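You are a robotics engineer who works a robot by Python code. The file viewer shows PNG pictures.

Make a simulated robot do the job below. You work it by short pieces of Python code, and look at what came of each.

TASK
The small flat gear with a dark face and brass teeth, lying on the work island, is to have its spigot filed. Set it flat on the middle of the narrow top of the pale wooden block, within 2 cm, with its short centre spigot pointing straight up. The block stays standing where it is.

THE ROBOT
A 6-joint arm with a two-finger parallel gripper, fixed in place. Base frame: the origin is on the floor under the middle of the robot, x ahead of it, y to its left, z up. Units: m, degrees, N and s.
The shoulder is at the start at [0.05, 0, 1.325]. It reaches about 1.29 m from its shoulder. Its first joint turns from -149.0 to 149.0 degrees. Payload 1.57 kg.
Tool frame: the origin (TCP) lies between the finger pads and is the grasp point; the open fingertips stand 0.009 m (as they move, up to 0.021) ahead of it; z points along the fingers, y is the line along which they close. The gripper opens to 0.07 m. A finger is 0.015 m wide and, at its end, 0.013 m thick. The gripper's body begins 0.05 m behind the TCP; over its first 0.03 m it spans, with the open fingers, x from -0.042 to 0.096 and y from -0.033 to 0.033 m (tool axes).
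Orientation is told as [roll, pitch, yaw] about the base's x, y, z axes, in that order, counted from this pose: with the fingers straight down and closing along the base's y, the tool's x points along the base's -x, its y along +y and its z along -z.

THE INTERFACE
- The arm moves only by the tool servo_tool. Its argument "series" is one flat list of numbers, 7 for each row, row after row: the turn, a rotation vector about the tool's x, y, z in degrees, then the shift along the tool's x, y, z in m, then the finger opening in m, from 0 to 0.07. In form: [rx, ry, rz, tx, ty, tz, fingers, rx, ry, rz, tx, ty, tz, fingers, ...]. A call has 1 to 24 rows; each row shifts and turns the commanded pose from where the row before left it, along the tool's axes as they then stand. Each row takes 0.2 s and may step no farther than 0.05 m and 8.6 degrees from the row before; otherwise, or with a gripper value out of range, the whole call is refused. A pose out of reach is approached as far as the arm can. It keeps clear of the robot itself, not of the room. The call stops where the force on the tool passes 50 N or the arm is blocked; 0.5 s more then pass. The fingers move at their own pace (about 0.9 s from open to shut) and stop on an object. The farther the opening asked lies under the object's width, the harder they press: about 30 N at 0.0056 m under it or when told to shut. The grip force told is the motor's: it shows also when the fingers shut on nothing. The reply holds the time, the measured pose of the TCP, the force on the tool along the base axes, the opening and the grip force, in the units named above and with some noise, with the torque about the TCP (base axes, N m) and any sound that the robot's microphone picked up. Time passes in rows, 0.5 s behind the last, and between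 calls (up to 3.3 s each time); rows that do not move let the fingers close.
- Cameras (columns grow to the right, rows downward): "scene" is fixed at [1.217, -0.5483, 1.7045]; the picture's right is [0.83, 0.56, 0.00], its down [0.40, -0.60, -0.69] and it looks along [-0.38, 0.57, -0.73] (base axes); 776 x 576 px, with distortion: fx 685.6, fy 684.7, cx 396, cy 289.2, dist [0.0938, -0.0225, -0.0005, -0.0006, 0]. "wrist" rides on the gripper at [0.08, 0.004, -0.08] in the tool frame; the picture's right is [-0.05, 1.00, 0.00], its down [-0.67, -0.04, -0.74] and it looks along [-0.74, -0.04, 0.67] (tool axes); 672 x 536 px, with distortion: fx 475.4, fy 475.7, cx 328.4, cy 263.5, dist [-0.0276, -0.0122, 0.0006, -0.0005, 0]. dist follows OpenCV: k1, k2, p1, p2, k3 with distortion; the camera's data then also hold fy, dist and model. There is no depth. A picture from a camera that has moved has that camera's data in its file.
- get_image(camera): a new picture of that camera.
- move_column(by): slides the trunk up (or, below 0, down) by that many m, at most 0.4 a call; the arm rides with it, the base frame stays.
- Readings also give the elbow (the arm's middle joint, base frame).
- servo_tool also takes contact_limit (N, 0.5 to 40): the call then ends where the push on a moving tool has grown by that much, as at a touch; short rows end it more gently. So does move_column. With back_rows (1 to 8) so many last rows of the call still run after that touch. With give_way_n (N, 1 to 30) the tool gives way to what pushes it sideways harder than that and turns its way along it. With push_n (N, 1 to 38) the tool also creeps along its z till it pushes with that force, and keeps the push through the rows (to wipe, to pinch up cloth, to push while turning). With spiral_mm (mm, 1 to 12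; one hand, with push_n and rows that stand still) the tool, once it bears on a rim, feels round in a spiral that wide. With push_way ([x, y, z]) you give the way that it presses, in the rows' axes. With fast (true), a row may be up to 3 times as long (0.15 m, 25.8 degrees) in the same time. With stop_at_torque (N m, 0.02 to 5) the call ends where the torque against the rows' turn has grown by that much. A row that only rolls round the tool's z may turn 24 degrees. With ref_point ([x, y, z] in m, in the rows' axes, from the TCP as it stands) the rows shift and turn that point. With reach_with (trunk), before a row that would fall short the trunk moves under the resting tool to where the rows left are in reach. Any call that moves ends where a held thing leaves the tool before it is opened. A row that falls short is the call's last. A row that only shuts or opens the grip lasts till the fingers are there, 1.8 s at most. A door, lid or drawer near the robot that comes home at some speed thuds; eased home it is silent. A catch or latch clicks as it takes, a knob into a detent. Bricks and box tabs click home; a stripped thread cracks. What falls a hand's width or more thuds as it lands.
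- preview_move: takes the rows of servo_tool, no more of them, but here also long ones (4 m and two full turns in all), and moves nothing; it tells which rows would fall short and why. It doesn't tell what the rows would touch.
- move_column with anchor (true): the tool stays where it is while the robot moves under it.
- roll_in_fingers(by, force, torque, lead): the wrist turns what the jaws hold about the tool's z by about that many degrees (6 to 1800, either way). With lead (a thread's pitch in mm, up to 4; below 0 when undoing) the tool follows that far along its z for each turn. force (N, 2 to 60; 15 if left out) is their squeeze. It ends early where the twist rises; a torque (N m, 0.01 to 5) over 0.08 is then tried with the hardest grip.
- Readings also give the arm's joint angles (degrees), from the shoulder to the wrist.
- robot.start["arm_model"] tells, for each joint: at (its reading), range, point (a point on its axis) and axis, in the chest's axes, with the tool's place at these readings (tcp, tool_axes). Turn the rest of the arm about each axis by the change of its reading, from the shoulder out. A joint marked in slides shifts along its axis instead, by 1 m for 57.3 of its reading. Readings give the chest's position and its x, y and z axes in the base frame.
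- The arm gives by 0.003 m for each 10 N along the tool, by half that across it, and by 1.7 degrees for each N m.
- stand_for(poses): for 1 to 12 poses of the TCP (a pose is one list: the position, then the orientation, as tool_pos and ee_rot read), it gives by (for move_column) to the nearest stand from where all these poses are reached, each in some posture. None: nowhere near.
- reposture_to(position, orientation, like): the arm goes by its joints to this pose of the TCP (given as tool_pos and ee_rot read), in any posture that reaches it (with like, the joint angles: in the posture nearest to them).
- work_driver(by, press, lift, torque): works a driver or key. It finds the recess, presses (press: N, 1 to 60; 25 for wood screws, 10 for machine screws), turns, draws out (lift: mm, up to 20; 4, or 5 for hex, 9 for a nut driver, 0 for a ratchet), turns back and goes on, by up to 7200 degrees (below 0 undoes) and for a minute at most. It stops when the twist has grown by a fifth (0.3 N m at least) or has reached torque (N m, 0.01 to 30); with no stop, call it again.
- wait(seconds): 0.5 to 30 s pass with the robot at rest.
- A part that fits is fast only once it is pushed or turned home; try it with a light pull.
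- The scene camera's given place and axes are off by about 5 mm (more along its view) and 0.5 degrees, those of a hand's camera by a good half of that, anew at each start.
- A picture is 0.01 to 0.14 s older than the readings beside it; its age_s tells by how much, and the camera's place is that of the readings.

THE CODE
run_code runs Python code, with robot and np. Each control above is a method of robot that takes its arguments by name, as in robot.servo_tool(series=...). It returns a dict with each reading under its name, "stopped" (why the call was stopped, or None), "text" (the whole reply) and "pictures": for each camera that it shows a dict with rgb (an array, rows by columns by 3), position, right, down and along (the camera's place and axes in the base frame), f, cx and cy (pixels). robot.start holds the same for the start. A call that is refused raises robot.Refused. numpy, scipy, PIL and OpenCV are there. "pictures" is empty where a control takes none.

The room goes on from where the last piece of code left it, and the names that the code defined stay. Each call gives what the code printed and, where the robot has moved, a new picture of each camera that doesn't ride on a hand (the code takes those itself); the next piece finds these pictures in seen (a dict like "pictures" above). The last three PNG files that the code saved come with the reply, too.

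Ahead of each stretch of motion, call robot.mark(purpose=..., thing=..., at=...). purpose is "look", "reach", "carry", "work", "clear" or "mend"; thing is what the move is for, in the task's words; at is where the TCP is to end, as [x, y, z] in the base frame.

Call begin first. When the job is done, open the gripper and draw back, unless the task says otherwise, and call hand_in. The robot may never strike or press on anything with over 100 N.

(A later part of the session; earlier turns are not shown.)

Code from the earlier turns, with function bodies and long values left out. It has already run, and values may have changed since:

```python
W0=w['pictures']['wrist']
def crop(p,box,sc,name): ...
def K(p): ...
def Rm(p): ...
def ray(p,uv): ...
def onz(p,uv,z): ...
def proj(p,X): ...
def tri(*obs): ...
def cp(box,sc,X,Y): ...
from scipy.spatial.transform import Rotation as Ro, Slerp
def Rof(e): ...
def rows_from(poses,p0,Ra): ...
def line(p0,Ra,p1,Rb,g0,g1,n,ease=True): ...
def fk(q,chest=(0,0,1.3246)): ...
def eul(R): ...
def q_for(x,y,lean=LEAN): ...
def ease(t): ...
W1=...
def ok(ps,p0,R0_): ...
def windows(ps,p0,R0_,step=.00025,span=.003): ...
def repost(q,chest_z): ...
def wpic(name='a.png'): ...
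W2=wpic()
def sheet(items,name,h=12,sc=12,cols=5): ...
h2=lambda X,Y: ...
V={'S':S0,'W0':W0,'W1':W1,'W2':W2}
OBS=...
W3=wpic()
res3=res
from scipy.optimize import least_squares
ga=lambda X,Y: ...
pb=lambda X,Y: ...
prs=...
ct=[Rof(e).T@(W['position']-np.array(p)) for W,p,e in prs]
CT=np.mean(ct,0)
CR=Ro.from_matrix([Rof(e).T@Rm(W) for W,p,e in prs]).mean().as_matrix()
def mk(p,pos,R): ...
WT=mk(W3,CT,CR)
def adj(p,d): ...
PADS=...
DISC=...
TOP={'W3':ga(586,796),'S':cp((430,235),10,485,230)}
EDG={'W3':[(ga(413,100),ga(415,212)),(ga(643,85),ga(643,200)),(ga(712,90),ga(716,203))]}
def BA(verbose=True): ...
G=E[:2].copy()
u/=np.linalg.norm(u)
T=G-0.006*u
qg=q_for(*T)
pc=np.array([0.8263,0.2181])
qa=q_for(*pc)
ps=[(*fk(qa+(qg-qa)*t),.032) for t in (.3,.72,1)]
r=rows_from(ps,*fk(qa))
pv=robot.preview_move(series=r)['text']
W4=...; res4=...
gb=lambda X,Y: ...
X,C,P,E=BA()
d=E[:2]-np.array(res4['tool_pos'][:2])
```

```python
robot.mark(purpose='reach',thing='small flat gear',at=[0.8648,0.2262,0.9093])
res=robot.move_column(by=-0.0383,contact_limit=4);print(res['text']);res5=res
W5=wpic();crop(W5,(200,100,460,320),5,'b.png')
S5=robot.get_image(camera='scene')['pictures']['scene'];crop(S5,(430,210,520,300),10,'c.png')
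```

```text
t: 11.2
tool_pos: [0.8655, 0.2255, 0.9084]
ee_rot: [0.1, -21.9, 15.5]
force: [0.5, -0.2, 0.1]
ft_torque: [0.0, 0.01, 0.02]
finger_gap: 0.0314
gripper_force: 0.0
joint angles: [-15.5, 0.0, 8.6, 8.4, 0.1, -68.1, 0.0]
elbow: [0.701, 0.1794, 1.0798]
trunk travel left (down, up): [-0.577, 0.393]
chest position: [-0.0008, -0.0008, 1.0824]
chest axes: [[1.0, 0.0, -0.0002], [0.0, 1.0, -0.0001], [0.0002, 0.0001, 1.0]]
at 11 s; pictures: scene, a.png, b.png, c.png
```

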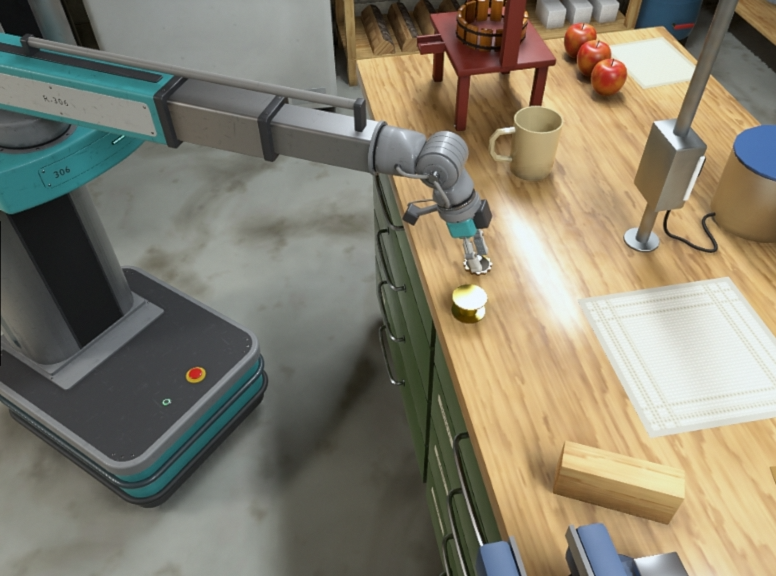

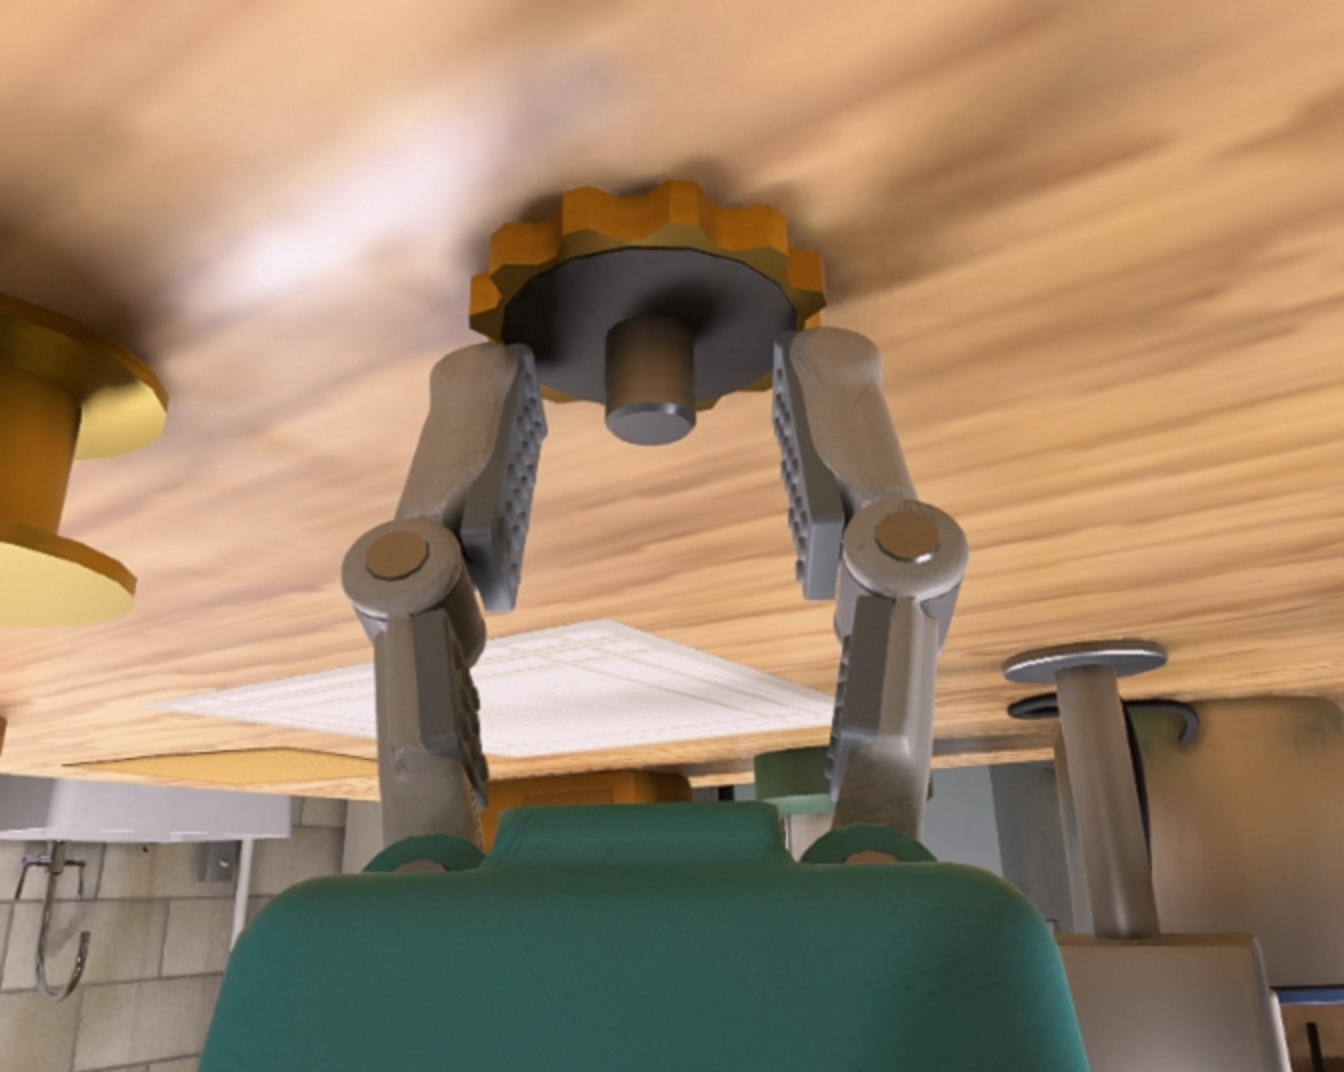

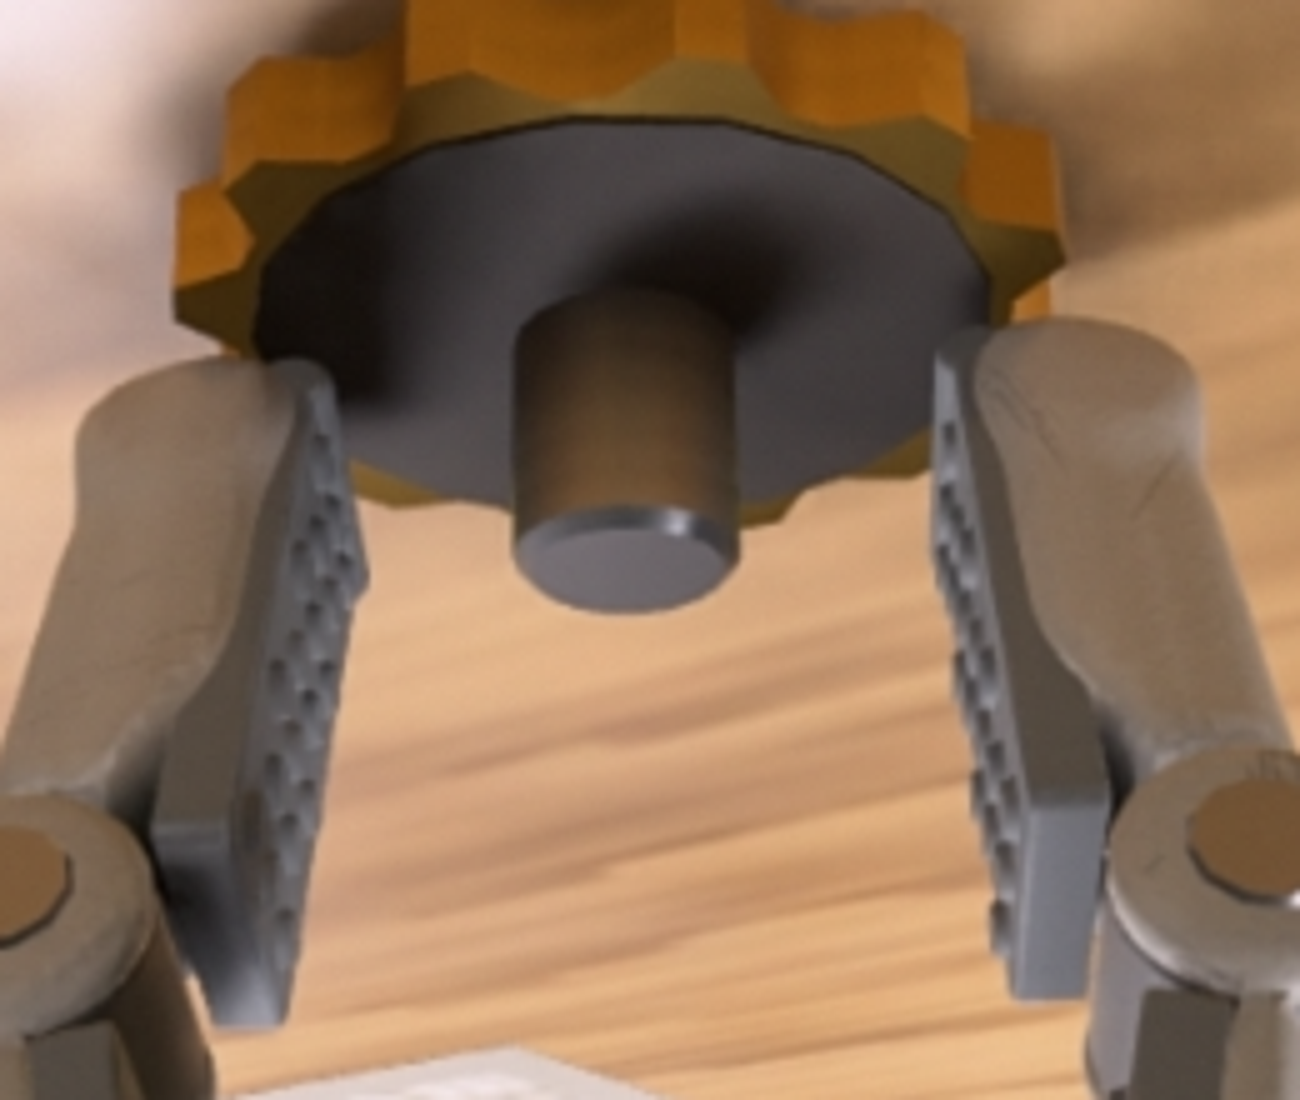

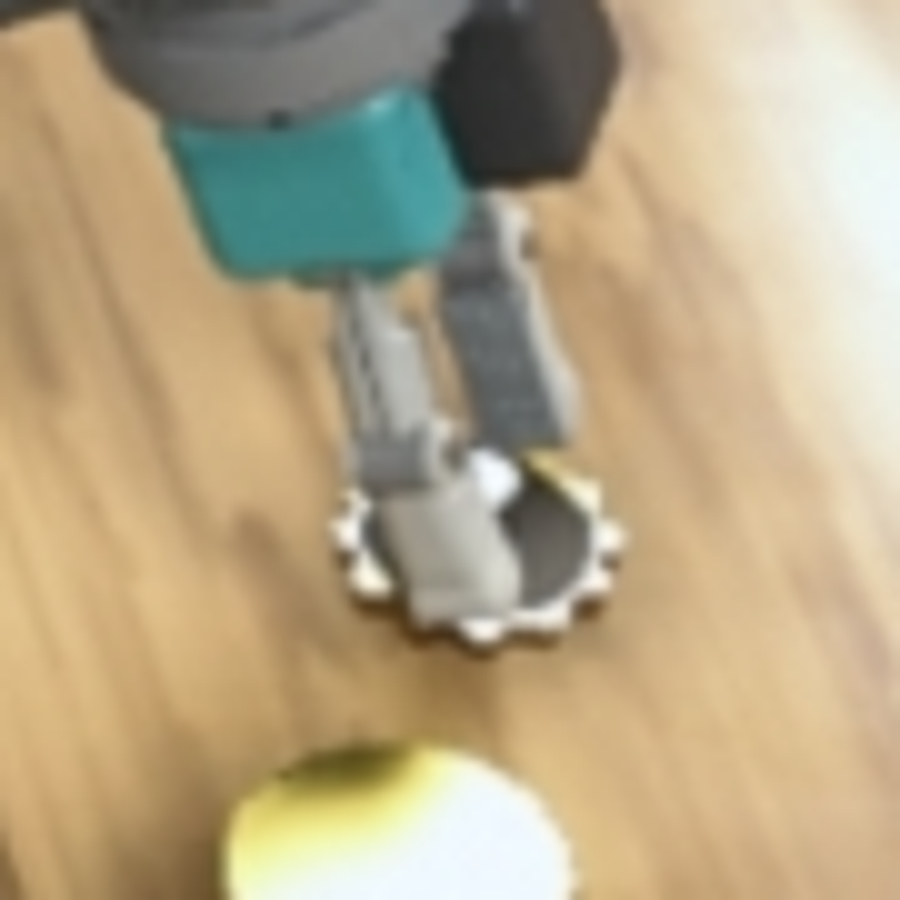

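```python
V['W5']=W5
gc=lambda X,Y:cp((200,100),5,X,Y)
DISC['W5']=[gc(*q) for q in [(265,265),(335,198),(440,150),(575,123),(720,125),(850,160),(945,215),(990,285),(860,470),(400,473)]]
TOP['W5']=gc(627,570)
OBS['mB']['W5']=h2(606,618)
X,C,P,E=BA(False);print(E)
tn=np.array([-u[1],u[0],0]);tc=np.array([0.865,0.2258,0.909])
for s,q in((-1,(328,372)),(-1,(369,575)),(1,(938,345)),(1,(932,545))):
    o,d=ray(C['W5'],gc(*q));t=(s*.0156-(o-tc)@tn)/(d@tn);Y=o+t*d
    print('pad corner radial from spigot',(Y[:2]-E[:2])@u,'above face',Y[2]-E[2])
```

```text
[ 0.8712  0.227   0.8849  0.8982  0.0199  0.8786  0.9471  0.0073  0.0069
  0.0172 -0.0138  0.0196  0.0209]
pad corner radial from spigot -0.004731393929325131 above face 0.003438394756817287
pad corner radial from spigot 0.008661587271129933 above face 0.008592445659271086
pad corner radial from spigot -0.006781228981371628 above face 0.004846122597890856
pad corner radial from spigot 0.0047737405363299555 above face 0.0102349326565635
at 11 s; pictures: none, as the robot has not moved
```

```python
robot.mark(purpose='reach',thing='small flat gear',at=[0.865,0.2258,0.909])
res=robot.servo_tool(series=[0,0,0,0,0,0,0.005]);print(res['text']);res6=res
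W6=wpic();crop(W6,(200,70,460,290),5,'b.png')
```

```text
t: 12.4
tool_pos: [0.864, 0.2259, 0.9098]
ee_rot: [0.1, -21.7, 15.5]
force: [-0.9, -0.6, 0.5]
mean force: [-0.21, 0.23, -0.18]
ft_torque: [0.03, -0.03, 0.01]
finger_gap: 0.0113
gripper_force: 29.6
joint angles: [-15.5, 0.0, 8.6, 8.4, 0.1, -68.2, -0.1]
elbow: [0.7029, 0.1799, 1.0792]
joints allow a turn about the tool's z of: [170.0, -170.0]
trunk travel left (down, up): [-0.577, 0.393]
chest position: [-0.0003, 0.0004, 1.0818]
chest axes: [[1.0, 0.0, -0.0001], [0.0, 1.0, 0.0], [0.0001, 0.0, 1.0]]
at 12 s; pictures: scene, a.png, b.png
```

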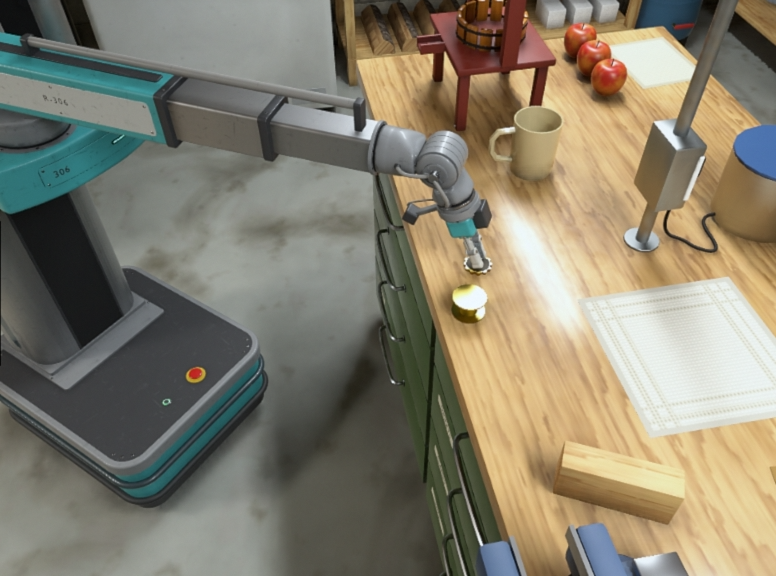

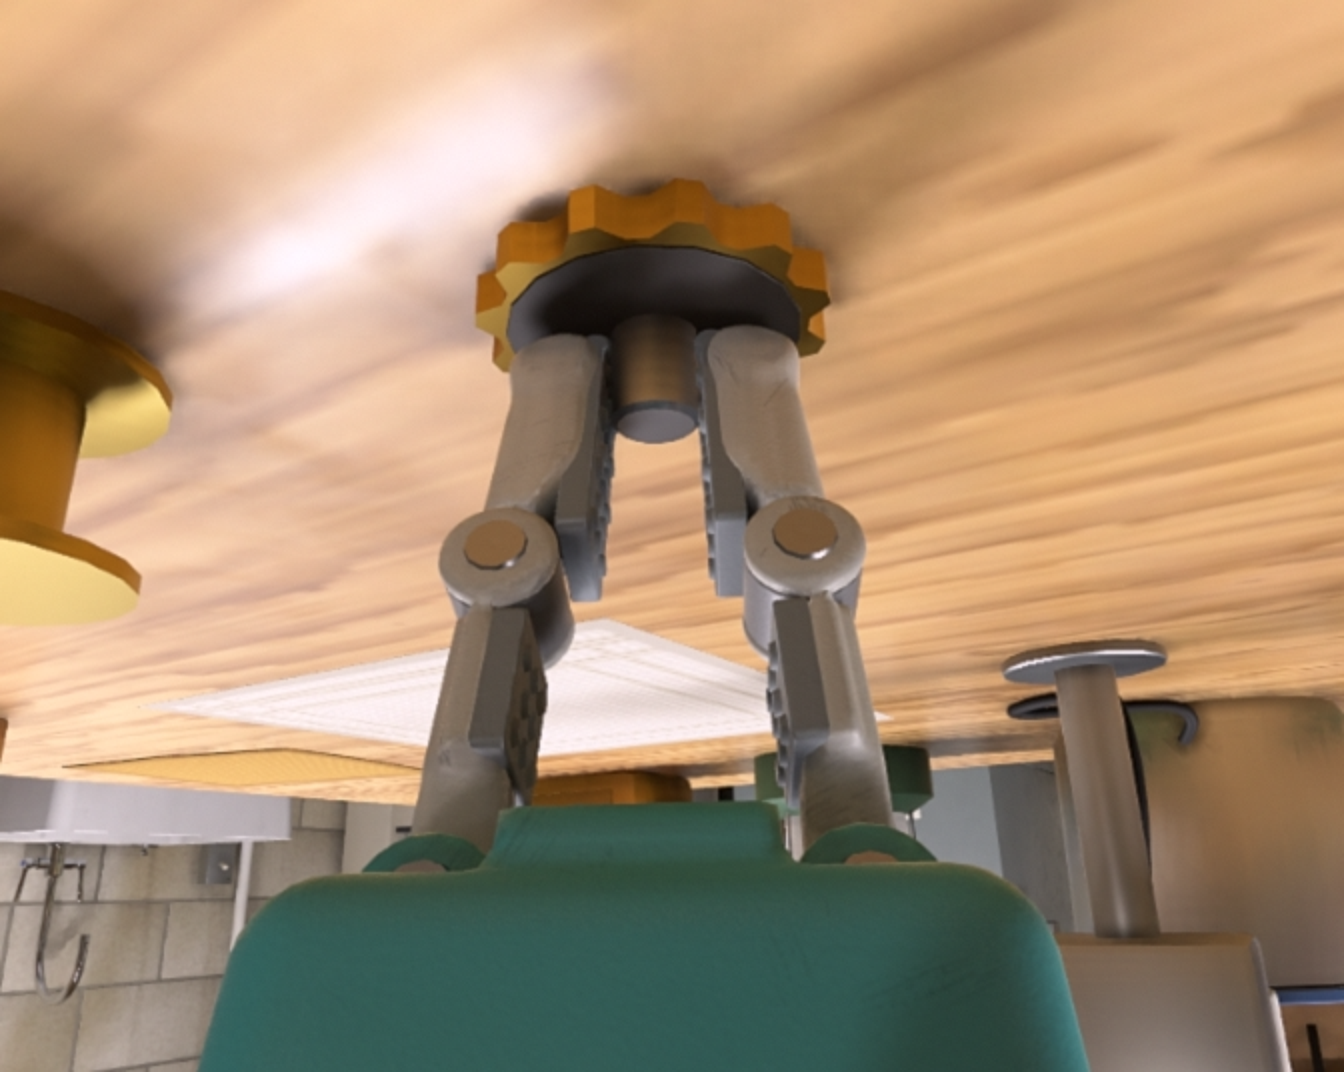

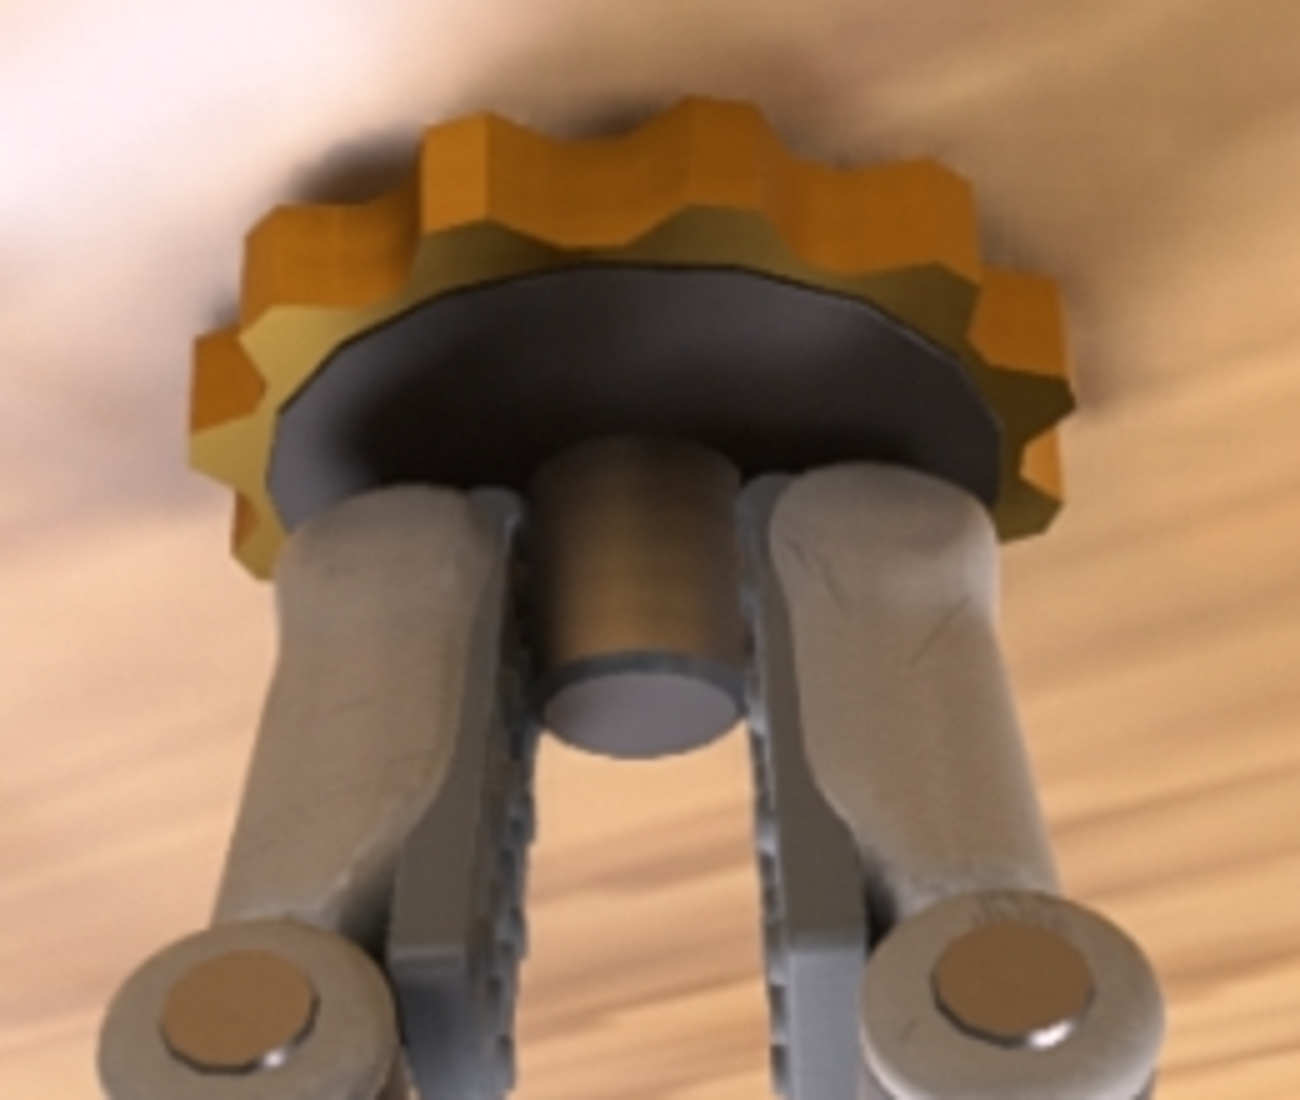

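```python
print('vise jaw corner',tri((C['S'],cp((520,410),5,252,577)),(C['W1'],h2(543,755))))
robot.mark(purpose='carry',thing='small flat gear',at=[1.205,-0.043,0.978])
res=robot.move_column(by=0.105);print(res['text']);res7=res
W7=wpic();crop(W7,(200,70,460,290),5,'b.png')
BC=np.mean([P[k] for k in('tFR','tFL','tNL','tNR')],0);print(BC)
```

```text
vise jaw corner (array([ 1.1846, -0.1996,  1.0011]), [np.float64(0.023892784653771093), np.float64(0.02389278465377116)])
t: 14.2
tool_pos: [0.8641, 0.2251, 1.0148]
ee_rot: [0.0, -22.0, 15.4]
force: [0.4, 0.2, -1.4]
ft_torque: [-0.04, 0.04, 0.0]
finger_gap: 0.0113
gripper_force: 29.7
joint angles: [-15.5, 0.0, 8.5, 8.4, 0.0, -67.9, 0.0]
elbow: [0.7014, 0.1793, 1.1859]
trunk travel left (down, up): [-0.682, 0.288]
chest position: [-0.0005, -0.0007, 1.1871]
chest axes: [[1.0, 0.0, -0.0003], [0.0, 1.0, -0.0001], [0.0003, 0.0001, 1.0]]
[ 1.212  -0.0442  0.9471]
at 14 s; pictures: scene, a.png, b.png
```

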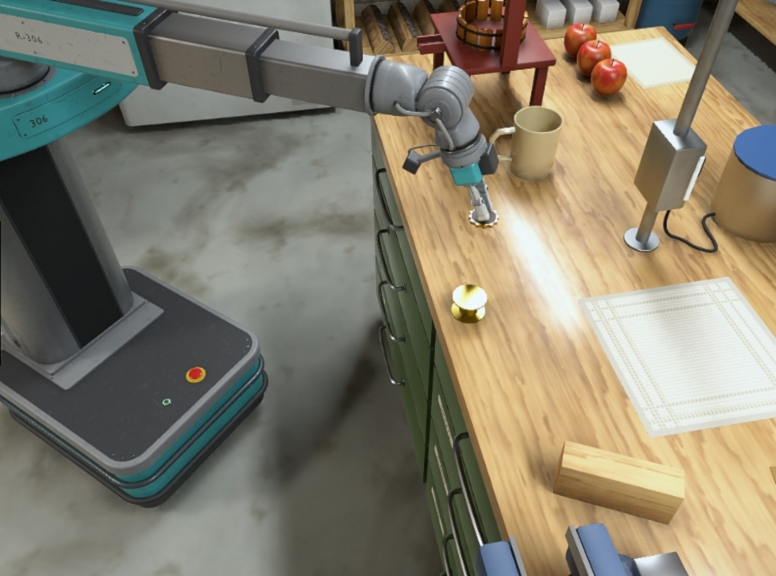

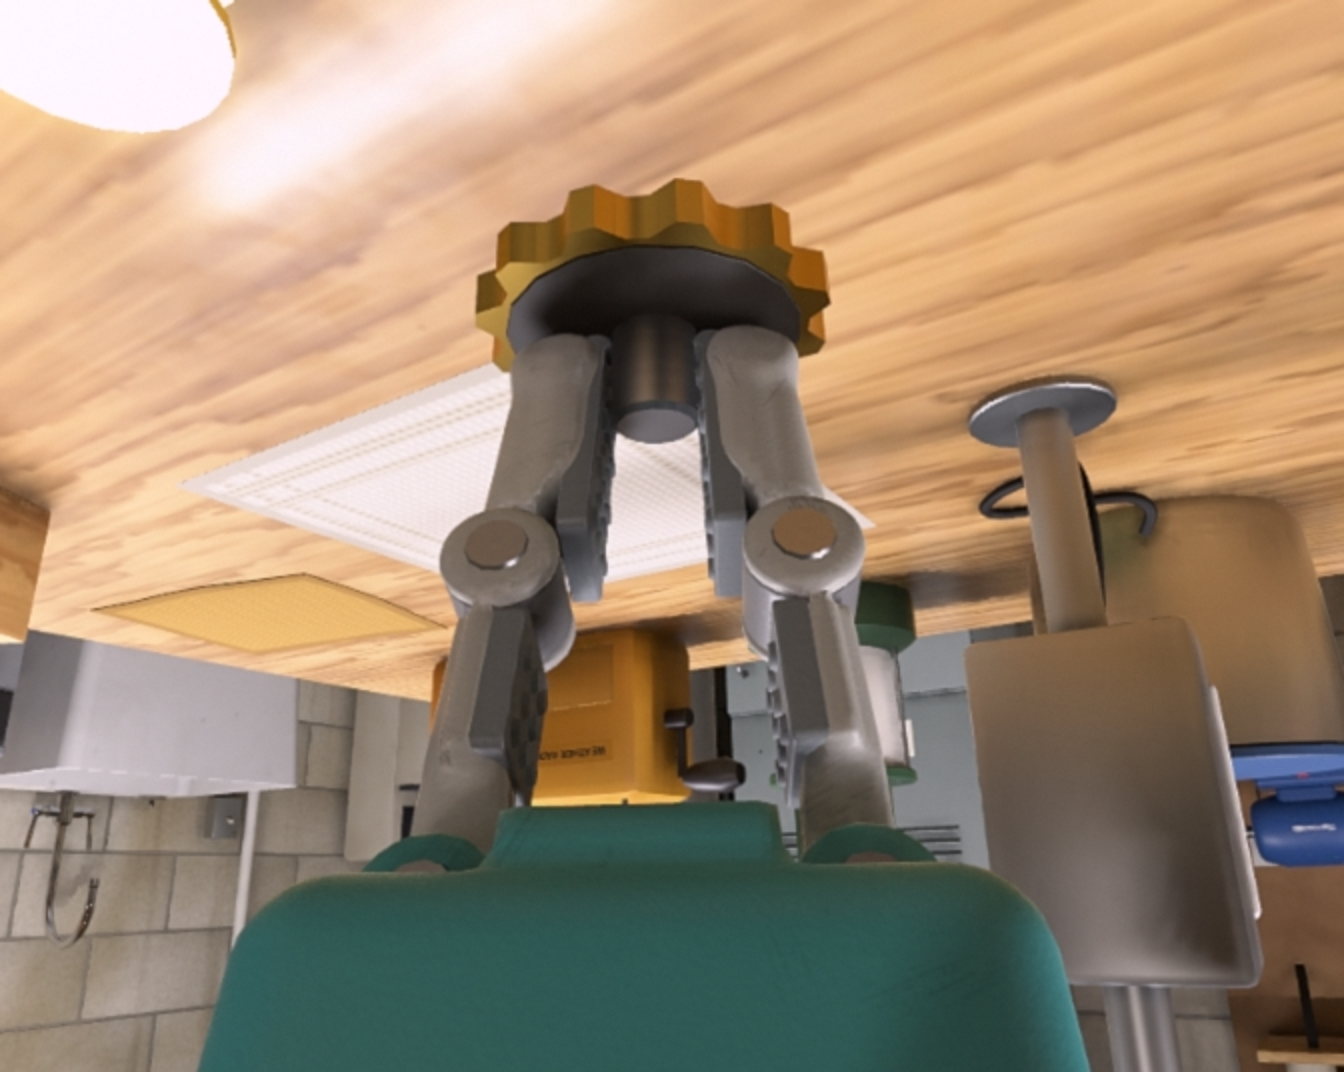

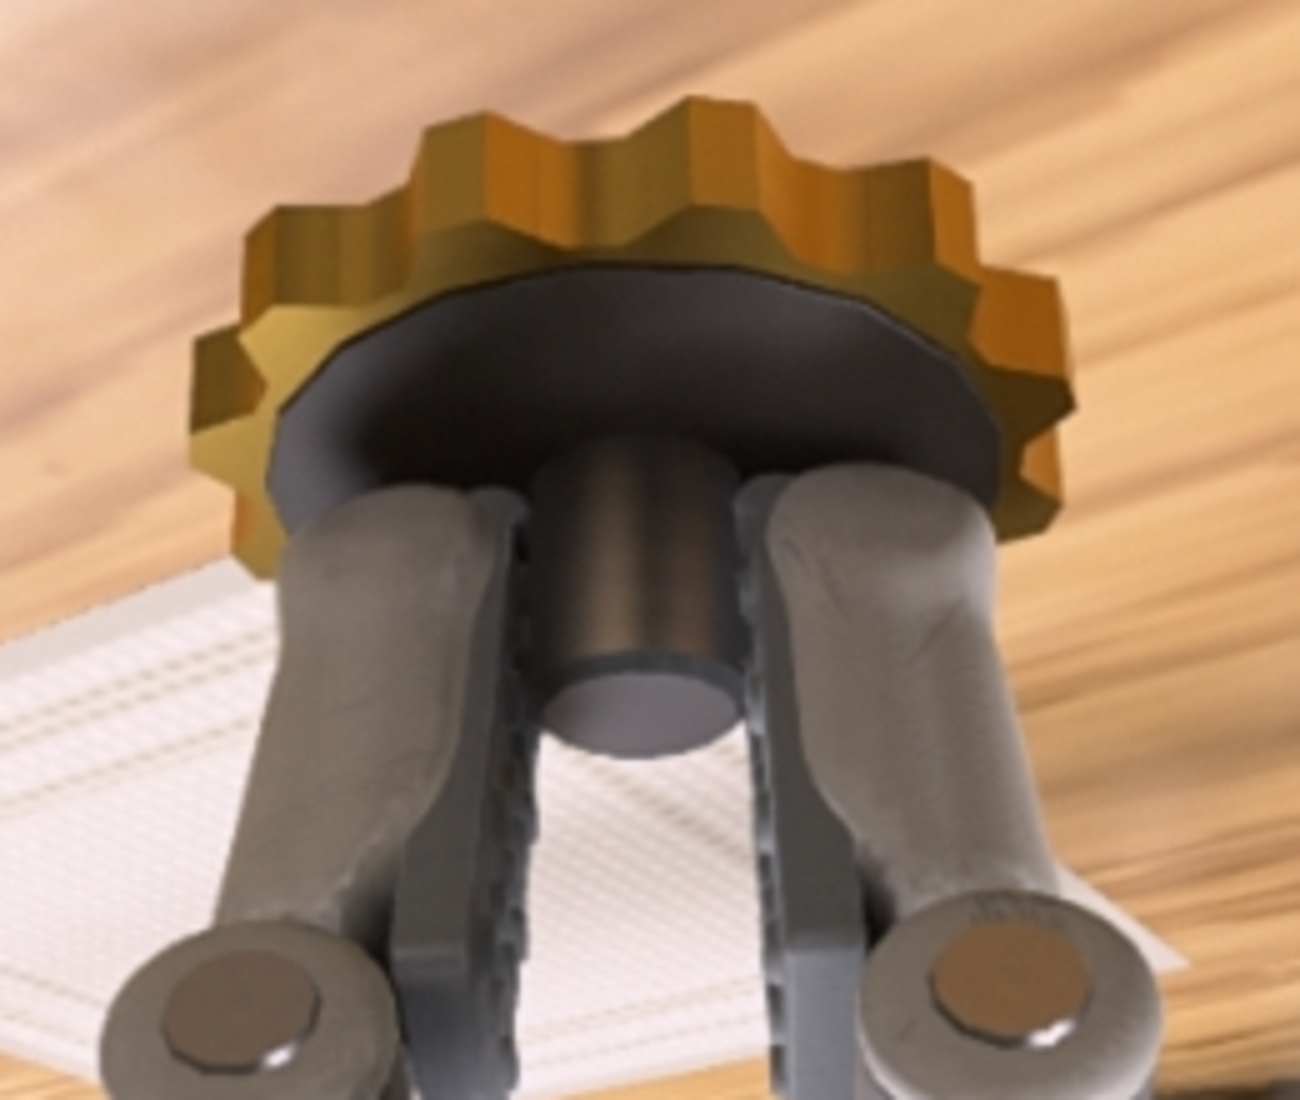

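```python
ub=BC[:2]-[0.05,0];ub/=np.linalg.norm(ub)
Tb=BC[:2]-0.0068*ub;qb=q_for(*Tb,lean=21.9);cz=1.3246-0.138
p,R=fk(qb,(0,0,cz));print(qb,p,eul(R))
t=robot.stand_for(poses=[[float(x) for x in list(p+[0,0,.0002])+list(eul(R))]])['text'];print(t)
if t.strip()=='by: 0.0':
    robot.mark(purpose='carry',thing='small flat gear',at=[float(Tb[0]),float(Tb[1]),0.978])
    res=repost(qb,cz);print(res['text']);res8=res
    W8=wpic()
    S8=robot.get_image(camera='scene')['pictures']['scene'];crop(S8,(530,380,720,540),6,'c.png')
```

```text
[  2.1796   0.      17.3827  17.3827   0.     -68.1      0.    ] [ 1.2052 -0.044   1.0142] [ -0.0064 -21.9082  -2.1785]
by: None
at 14 s; pictures: scene
```

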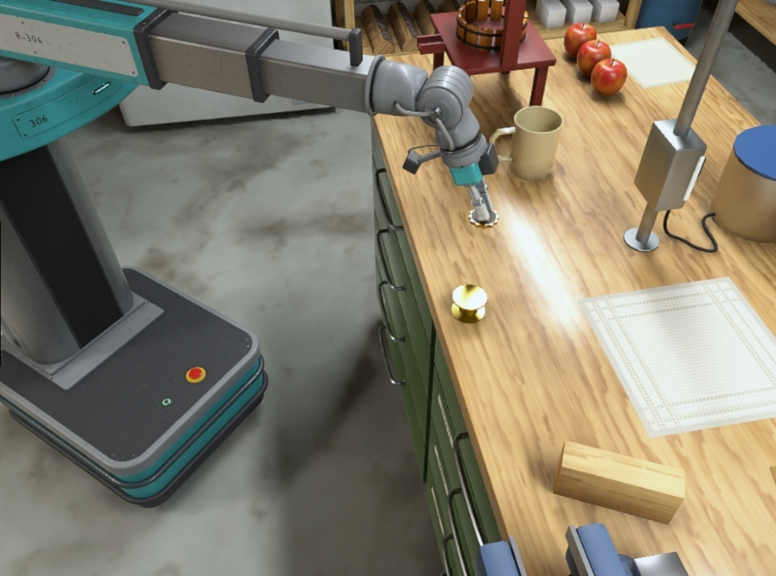

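```python
def sf(p,R): return robot.stand_for(poses=[[float(x) for x in list(p)+list(eul(R))]])['text']
for back in (0,.005,.01,.015,.02,.03,.04,.06,.08,.12):
    q=q_for(*(Tb-back*ub),lean=21.9);p,R=fk(q,(0,0,cz))
    print(back,round(q[2],2),[sf(p+[0,0,dz],R) for dz in(-.002,-.001,0,.001,.002)])
qn=q_for(0.8645,0.2256,lean=21.9)
for back in (-.02,-.01,0,.01,.02,.04):
    q=q_for(*(Tb-back*ub),lean=21.9)
    ps=[(*fk(qn+(q-qn)*ease(i/14)),.005) for i in range(1,15)]
    print(back,robot.preview_move(series=rows_from(ps,*fk(qn)))['text'])
```

```text
0 17.38 ['by: None', 'by: None', 'by: None', 'by: None', 'by: None']
0.005 17.24 ['by: None', 'by: None', 'by: None', 'by: None', 'by: None']
0.01 17.1 ['by: None', 'by: None', 'by: None', 'by: None', 'by: None']
0.015 16.95 ['by: None', 'by: None', 'by: None', 'by: None', 'by: None']
0.02 16.81 ['by: None', 'by: None', 'by: None', 'by: None', 'by: None']
0.03 16.52 ['by: None', 'by: None', 'by: None', 'by: None', 'by: None']
0.04 16.24 ['by: None', 'by: None', 'by: None', 'by: None', 'by: None']
0.06 15.66 ['by: None', 'by: 0.0', 'by: 0.0', 'by: 0.0', 'by: None']
0.08 15.09 ['by: None', 'by: 0.0', 'by: 0.0', 'by: 0.0', 'by: None']
0.12 13.94 ['by: None', 'by: 0.0', 'by: 0.0', 'by: 0.0', 'by: None']
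-0.02 every row is in reach
-0.01 every row is in reach
0 every row is in reach
0.01 every row is in reach
0.02 every row is in reach
0.04 every row is in reach
at 14 s; pictures: scene
```

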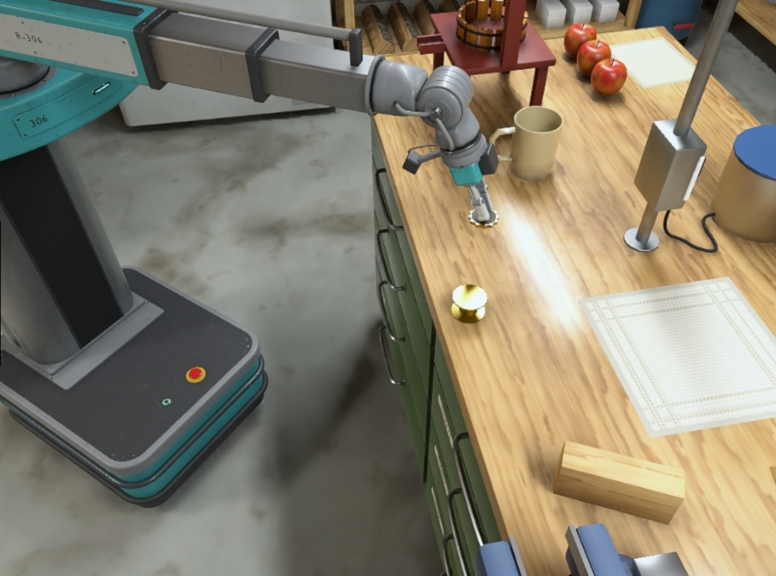

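```python
robot.mark(purpose='carry',thing='small flat gear',at=[float(Tb[0]),float(Tb[1]),0.978])
try:
    res=repost(qb,cz)
except robot.Refused as ex:
    print('refused',ex)
    res=repost(q_for(*(Tb-0.058*ub),lean=21.9),cz)
print(res['text']);res8=res
W8=wpic()
S8=robot.get_image(camera='scene')['pictures']['scene'];crop(S8,(530,380,720,540),6,'c.png')
```

```text
t: 15.6
tool_pos: [0.979, 0.1631, 1.0126]
ee_rot: [0.4, -21.6, 10.0]
force: [1.3, -1.1, 0.4]
ft_torque: [0.08, 0.03, 0.02]
finger_gap: 0.0043
gripper_force: 0.1
joint angles: [-10.0, 0.0, 11.3, 11.1, 0.2, -68.3, -0.1]
elbow: [0.8104, 0.1342, 1.1866]
trunk travel left (down, up): [-0.682, 0.288]
chest position: [0.0025, -0.002, 1.187]
chest axes: [[1.0, 0.0, -0.0019], [0.0, 1.0, 0.0013], [0.0019, -0.0013, 1.0]]
heard: thud
stopped: the held thing left the tool; the commanded pose is now the measured one
at 16 s; pictures: scene, a.png, c.png
```

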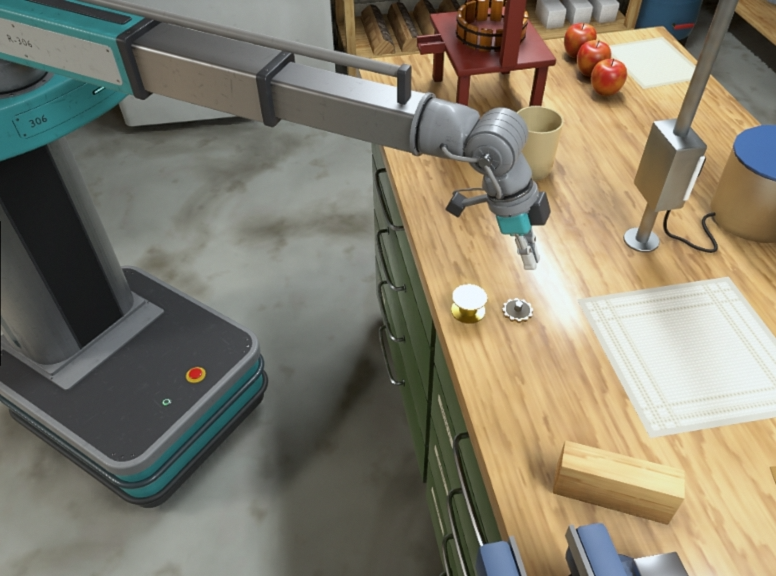

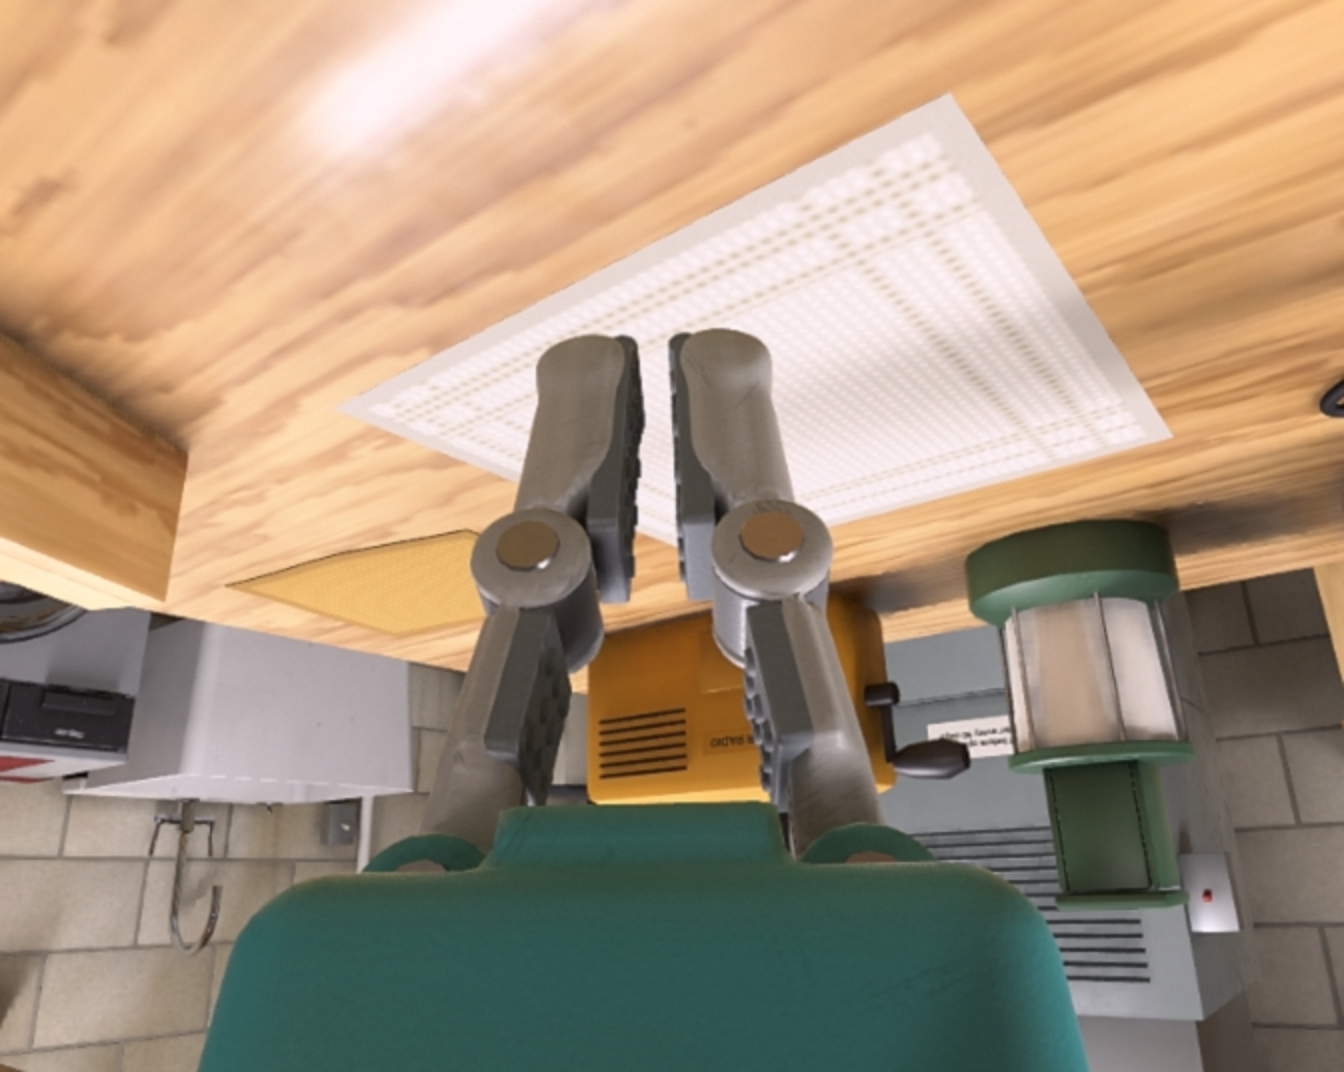

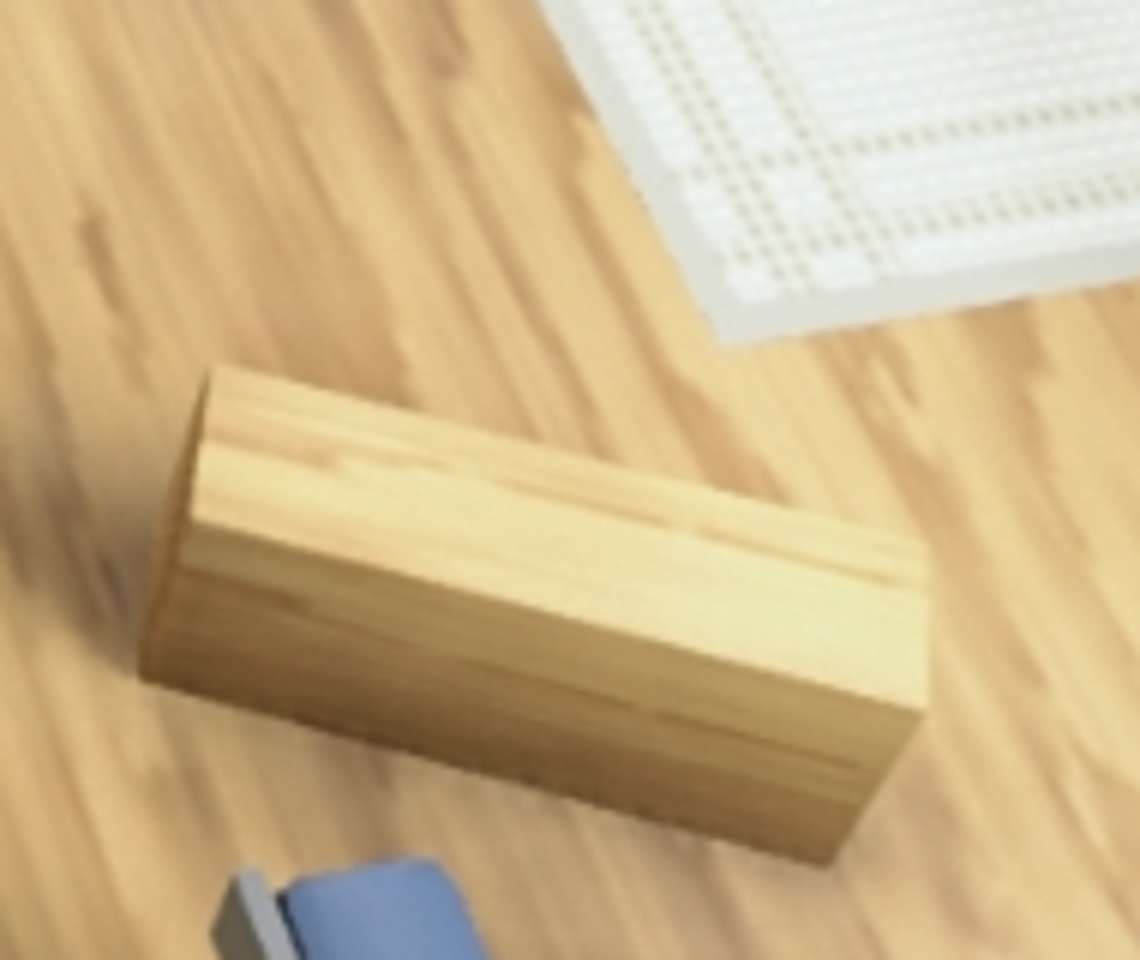

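```python
def avg(cam,n=6):
    ps=[robot.get_image(camera=cam)['pictures'][cam] for _ in range(n)]
    q=dict(ps[-1]);q['rgb']=np.mean([p['rgb'] for p in ps],0).round().astype(np.uint8)
    for k in('position','right','down','along'): q[k]=np.mean([p[k] for p in ps],0)
    return q
S9=avg('scene')
crop(S9,(440,275,550,335),12,'a.png')
crop(S9,(430,170,570,280),9,'b.png')
crop(W3,(0,90,160,260),6,'c.png')
```

```text
at 16 s; pictures: a.png, b.png, c.png
```

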